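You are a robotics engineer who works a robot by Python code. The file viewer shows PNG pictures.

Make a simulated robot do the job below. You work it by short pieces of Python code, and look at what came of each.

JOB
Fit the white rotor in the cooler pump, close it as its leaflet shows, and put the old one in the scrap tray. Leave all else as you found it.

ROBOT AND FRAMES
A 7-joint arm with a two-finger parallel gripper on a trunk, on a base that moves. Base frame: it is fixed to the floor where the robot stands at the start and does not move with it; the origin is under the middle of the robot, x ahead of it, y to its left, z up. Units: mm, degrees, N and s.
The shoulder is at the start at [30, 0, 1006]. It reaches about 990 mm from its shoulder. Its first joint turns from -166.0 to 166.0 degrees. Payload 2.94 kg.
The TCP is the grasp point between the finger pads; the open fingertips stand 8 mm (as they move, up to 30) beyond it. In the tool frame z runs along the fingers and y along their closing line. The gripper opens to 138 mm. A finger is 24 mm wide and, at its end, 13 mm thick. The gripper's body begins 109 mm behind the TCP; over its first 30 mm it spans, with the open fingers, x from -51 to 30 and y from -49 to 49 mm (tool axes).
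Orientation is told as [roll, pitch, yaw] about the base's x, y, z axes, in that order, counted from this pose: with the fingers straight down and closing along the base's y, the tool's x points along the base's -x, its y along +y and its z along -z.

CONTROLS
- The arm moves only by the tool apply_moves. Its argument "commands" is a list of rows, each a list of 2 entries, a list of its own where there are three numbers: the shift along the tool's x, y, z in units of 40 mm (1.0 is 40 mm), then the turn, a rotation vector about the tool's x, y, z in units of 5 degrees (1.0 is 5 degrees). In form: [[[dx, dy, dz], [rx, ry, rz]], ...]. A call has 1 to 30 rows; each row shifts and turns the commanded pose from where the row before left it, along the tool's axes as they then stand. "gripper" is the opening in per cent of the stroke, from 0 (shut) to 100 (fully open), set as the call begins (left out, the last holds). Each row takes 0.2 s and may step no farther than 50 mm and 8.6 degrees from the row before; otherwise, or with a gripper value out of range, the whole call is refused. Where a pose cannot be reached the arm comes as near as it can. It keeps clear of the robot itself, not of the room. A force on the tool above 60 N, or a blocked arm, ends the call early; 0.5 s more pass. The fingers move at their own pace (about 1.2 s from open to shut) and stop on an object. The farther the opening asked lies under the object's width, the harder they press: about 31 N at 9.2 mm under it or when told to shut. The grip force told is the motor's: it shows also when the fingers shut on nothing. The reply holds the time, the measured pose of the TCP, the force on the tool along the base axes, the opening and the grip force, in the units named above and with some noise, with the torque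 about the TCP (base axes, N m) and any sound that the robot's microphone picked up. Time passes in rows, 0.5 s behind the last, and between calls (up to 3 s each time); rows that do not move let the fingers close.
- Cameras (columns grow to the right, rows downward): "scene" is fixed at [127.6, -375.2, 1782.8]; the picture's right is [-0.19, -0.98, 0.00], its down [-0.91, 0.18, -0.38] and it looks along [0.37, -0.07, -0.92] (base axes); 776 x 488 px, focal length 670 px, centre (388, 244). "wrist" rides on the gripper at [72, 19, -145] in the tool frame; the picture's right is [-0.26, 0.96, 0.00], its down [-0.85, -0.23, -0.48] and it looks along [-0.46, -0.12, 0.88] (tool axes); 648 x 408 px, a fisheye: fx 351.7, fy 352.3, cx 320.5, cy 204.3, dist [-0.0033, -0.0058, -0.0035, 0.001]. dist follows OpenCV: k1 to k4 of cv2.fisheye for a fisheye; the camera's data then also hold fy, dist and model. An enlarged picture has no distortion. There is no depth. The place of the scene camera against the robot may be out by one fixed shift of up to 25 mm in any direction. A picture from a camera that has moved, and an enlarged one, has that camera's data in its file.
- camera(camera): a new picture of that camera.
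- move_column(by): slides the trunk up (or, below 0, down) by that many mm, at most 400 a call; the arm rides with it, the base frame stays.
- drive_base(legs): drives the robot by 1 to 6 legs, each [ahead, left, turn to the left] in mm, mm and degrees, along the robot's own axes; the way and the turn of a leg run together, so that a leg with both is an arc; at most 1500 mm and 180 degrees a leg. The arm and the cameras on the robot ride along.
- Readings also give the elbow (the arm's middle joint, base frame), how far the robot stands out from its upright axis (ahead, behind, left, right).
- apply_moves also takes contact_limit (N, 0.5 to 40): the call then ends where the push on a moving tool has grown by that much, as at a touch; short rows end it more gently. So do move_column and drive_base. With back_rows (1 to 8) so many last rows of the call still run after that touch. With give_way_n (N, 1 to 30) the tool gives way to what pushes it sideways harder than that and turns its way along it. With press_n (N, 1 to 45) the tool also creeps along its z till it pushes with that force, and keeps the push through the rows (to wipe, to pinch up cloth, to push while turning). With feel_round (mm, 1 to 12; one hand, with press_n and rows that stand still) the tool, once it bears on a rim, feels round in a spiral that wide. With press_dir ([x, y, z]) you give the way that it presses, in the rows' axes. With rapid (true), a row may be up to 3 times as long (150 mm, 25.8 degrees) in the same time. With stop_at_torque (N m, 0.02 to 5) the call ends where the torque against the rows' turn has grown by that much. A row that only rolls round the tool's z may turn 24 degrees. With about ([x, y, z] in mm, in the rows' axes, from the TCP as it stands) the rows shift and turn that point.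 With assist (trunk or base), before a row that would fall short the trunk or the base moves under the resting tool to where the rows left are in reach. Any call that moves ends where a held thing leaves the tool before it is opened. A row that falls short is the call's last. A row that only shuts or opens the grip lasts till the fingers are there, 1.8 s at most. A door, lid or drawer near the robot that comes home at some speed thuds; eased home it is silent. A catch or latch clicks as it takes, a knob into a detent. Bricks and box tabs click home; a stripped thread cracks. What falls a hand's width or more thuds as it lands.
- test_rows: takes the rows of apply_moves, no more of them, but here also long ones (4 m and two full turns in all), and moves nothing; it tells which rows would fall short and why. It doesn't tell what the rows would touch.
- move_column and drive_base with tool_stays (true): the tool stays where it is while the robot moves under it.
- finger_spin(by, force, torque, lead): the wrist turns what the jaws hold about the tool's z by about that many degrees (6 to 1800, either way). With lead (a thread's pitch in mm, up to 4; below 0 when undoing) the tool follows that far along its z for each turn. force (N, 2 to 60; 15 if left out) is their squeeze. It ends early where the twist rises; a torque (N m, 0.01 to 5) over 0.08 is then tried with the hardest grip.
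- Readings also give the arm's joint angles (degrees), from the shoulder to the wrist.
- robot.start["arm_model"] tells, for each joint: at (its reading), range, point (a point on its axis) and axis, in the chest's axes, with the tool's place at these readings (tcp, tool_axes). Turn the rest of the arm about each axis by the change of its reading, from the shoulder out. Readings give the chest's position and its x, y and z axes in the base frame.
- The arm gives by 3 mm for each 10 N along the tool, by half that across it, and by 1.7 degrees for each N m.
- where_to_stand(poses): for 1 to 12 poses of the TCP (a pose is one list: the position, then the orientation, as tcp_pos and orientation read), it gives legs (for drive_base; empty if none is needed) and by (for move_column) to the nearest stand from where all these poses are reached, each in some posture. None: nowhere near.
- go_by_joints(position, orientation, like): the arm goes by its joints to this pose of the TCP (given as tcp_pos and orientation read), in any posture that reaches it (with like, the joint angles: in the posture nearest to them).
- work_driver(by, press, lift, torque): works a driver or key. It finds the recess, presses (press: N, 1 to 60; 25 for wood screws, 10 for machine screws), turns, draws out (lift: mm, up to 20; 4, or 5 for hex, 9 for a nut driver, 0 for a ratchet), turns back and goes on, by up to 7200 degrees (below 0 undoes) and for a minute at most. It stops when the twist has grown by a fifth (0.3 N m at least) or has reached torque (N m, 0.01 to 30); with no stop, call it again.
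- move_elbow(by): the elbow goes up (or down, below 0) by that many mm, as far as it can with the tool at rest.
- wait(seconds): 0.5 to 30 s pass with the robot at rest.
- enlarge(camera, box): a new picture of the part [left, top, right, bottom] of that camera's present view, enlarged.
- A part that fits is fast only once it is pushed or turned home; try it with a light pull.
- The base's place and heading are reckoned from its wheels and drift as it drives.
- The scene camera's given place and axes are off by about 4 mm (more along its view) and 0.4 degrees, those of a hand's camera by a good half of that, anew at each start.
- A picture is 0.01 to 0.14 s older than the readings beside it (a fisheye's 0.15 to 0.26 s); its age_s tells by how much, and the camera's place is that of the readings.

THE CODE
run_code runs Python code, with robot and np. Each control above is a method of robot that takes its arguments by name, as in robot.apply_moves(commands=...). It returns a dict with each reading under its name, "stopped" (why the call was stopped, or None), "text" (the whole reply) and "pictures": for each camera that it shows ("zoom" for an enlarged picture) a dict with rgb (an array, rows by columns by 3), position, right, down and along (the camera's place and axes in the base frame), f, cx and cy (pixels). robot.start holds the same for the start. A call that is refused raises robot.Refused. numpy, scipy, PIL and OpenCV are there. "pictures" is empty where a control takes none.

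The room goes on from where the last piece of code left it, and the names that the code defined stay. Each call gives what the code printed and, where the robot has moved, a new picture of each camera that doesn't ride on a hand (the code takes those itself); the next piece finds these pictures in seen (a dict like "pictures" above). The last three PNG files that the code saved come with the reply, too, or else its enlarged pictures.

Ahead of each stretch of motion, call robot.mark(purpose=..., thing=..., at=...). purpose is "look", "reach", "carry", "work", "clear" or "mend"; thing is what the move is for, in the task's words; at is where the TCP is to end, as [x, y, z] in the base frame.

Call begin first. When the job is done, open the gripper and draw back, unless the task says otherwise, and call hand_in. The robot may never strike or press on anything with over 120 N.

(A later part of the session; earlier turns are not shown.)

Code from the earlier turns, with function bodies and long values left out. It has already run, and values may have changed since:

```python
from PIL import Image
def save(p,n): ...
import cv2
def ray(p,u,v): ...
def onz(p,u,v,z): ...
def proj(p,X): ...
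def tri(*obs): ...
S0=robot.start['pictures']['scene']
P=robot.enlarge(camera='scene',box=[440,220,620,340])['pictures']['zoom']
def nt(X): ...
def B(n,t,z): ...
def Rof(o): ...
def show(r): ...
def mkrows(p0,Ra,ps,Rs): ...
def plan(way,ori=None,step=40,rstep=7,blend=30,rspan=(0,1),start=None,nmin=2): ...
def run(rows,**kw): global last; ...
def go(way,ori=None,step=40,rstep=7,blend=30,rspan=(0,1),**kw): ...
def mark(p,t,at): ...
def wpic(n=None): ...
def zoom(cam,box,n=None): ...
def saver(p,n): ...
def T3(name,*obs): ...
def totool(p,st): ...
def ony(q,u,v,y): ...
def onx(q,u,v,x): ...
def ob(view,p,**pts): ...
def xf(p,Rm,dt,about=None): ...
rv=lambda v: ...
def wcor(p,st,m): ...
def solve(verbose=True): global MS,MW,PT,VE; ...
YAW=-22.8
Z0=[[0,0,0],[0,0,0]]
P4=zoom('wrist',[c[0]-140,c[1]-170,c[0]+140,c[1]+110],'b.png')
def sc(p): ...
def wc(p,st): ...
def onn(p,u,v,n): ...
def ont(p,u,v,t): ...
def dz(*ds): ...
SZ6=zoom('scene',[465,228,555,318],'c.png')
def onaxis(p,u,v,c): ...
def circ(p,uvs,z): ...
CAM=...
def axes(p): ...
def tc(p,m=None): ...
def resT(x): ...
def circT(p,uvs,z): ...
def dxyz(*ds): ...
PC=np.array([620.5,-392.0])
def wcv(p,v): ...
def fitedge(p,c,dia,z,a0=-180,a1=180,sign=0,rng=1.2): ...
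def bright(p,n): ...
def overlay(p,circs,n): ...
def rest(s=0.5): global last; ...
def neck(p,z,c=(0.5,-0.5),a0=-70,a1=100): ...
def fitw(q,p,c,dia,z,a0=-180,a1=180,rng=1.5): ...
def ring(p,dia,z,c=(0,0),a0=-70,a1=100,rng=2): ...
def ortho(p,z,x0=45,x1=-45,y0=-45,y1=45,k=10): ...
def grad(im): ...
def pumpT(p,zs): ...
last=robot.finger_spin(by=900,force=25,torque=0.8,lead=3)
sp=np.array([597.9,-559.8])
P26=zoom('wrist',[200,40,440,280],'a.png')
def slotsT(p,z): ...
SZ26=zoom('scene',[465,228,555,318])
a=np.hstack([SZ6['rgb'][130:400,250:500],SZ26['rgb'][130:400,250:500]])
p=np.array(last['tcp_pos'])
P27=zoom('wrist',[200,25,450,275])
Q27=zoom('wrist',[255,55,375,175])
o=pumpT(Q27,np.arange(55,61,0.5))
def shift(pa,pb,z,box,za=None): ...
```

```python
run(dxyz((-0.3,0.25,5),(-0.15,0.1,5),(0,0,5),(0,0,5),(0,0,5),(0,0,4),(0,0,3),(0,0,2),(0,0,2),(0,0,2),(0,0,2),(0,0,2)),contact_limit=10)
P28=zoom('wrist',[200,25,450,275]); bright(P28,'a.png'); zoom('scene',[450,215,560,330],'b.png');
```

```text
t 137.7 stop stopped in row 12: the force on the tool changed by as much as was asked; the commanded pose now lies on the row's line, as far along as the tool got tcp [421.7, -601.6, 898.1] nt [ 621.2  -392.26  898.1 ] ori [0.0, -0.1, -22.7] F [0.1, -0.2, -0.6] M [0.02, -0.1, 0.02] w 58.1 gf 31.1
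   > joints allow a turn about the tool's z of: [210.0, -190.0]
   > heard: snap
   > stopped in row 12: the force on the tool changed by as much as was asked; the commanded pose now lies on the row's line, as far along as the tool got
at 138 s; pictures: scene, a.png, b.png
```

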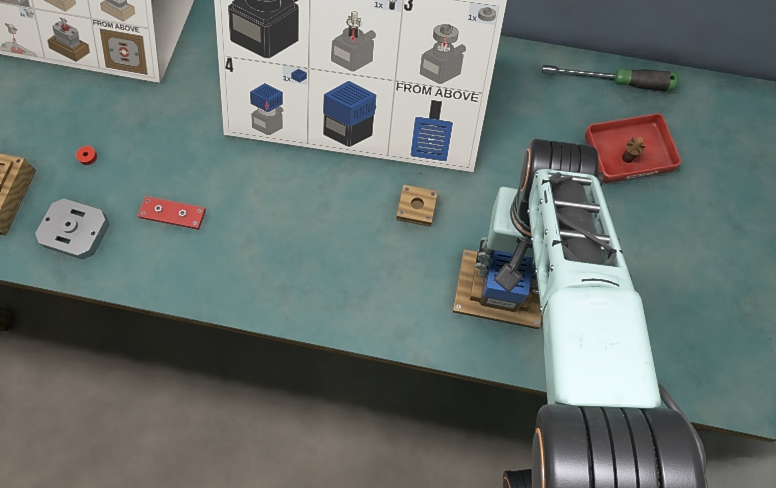

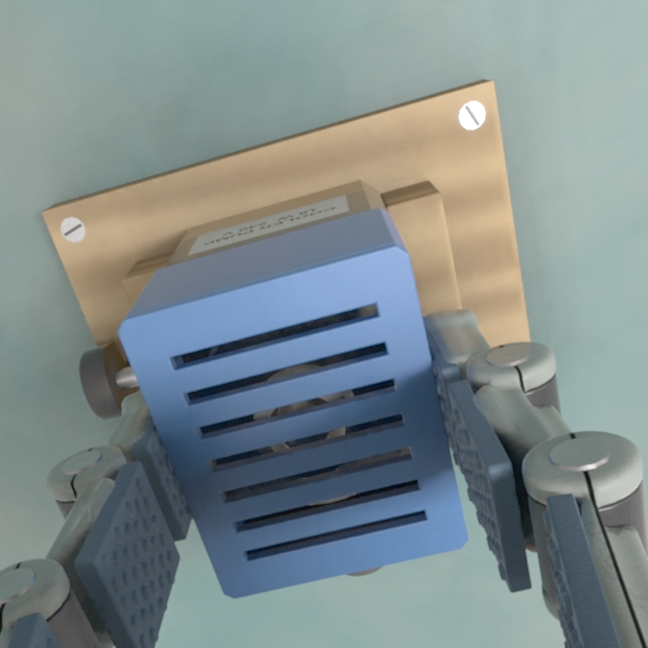

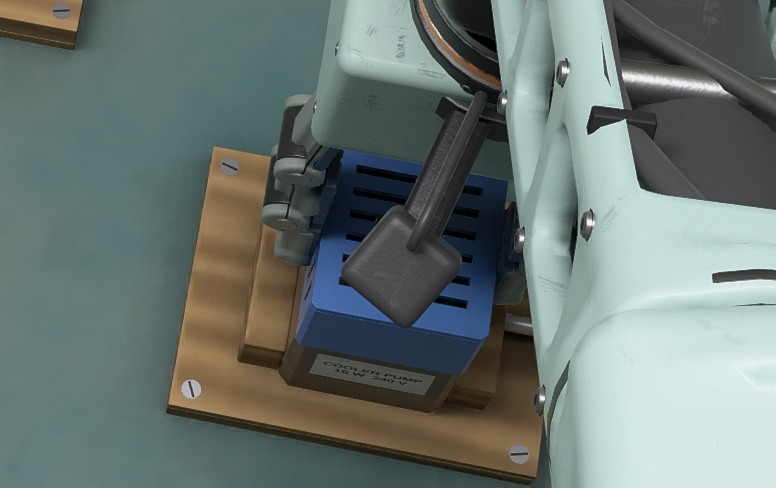

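```python
mark('work','strainer',np.array(last['tcp_pos'])+[0,0,1])
run(dz(-0.5,-0.5,0,0,0))
```

```text
t 138.8 stop None tcp [421.7, -601.6, 898.1] nt [ 621.2  -392.26  898.1 ] ori [0.0, -0.1, -22.7] F [0.2, -2.7, -0.2] M [0.01, -0.13, 0.03] w 58.1 gf 31.2
   > mean force: [-0.55, -2.56, -0.56]
   > joints allow a turn about the tool's z of: [210.0, -190.0]
at 139 s; pictures: scene
```

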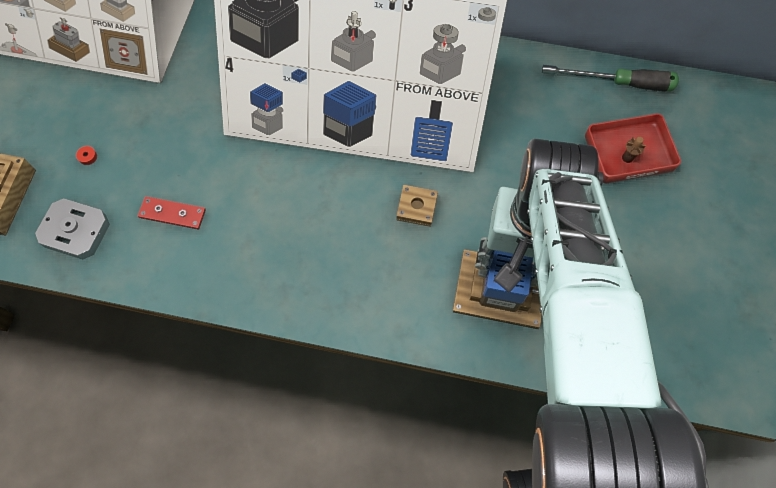

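```python
run(dz(-0.5,-0.5,0,0,0))
```

```text
t 139.9 stop None tcp [421.7, -601.6, 898.1] nt [ 621.2  -392.26  898.1 ] ori [0.0, -0.1, -22.7] F [-0.3, -2.5, -2.4] M [0.04, -0.12, 0.04] w 58.1 gf 30.7
   > mean force: [-0.46, -2.53, -2.21]
   > joints allow a turn about the tool's z of: [210.0, -190.0]
at 140 s; pictures: scene
```

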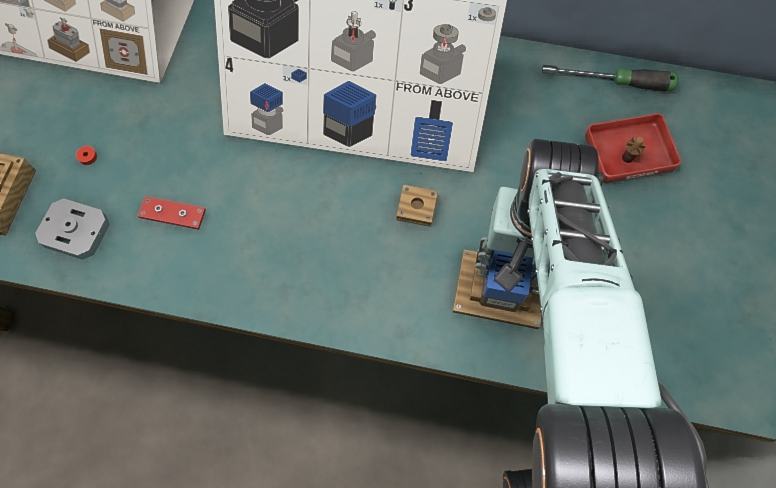

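```python
p=np.array(last['tcp_pos']); e=B(545,-480,1010)
mark('clear','strainer',e)
run([Z0,Z0]+plan([p+[0,0,85],e],None,blend=40),gripper=100)
PF=zoom('scene',[440,220,620,340],'a.png'); zoom('scene',[530,50,720,190],'b.png')
d=np.abs(PF['rgb'].astype(int)-P['rgb'].astype(int)).clip(0,63)*4
SF=robot.camera(camera='scene')['pictures']['scene']; d2=np.abs(SF['rgb'].astype(int)-S0['rgb'].astype(int)).clip(0,63)*4
Image.fromarray(np.vstack([d,d2]).astype('uint8')).save('c.png')
```

```text
t 143.0 stop None tcp [317.2, -652.6, 1012.6] nt [ 544.47 -479.64 1012.6 ] ori [0.1, 0.2, -22.6] F [0.0, 0.1, 0.2] M [0.03, 0.03, 0.02] w 137.7 gf 0.1
   > joints allow a turn about the tool's z of: [170.0, -240.0]
at 143 s; pictures: scene, a.png, b.png, c.png
```

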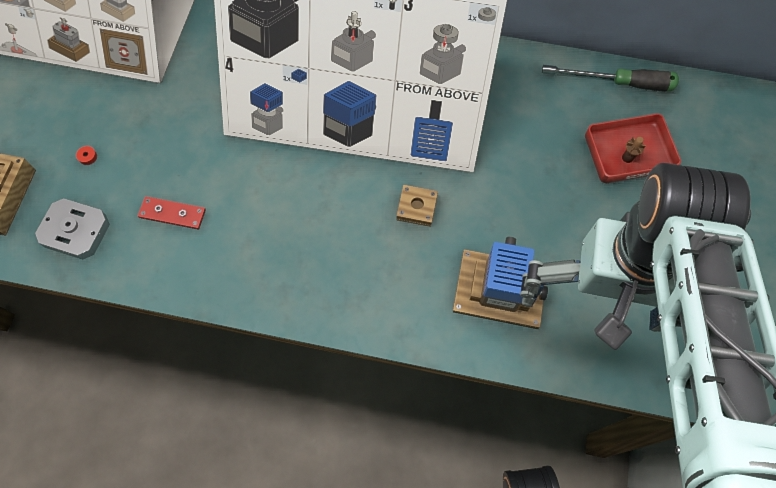

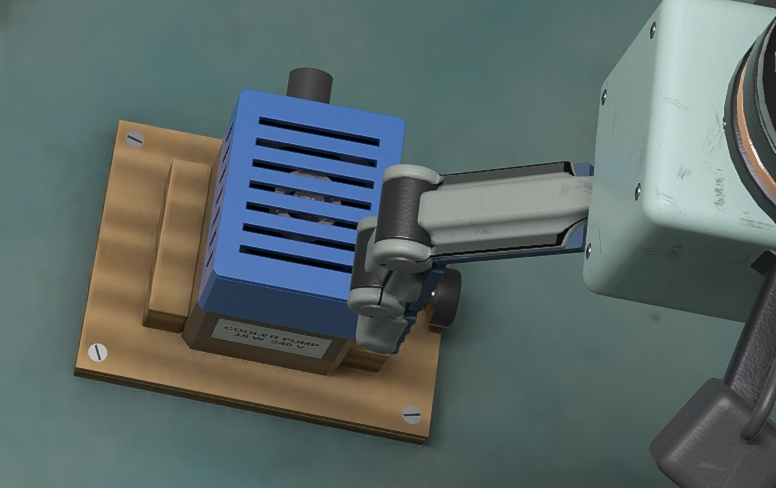

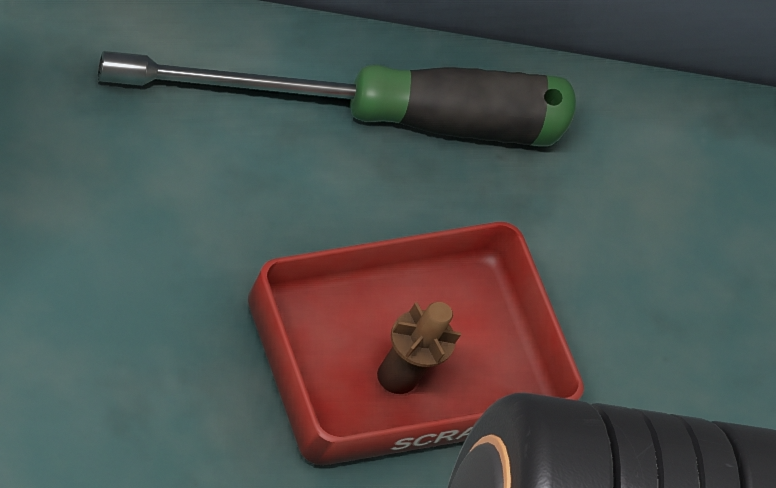

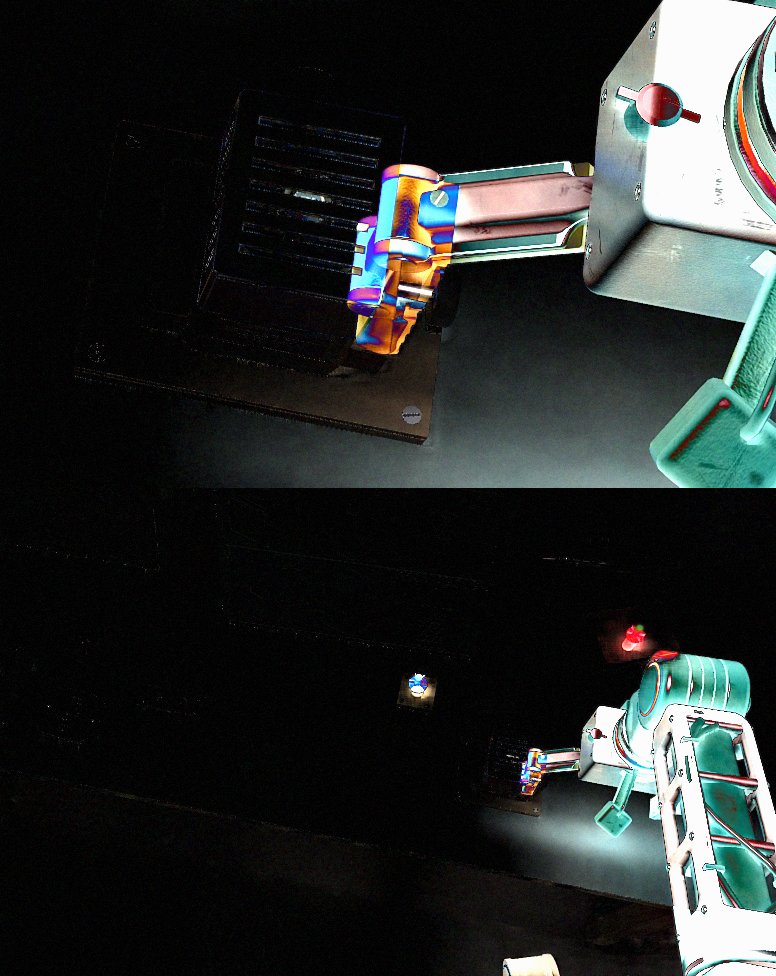

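Request:
hand_in()

```text
Handed in.
```

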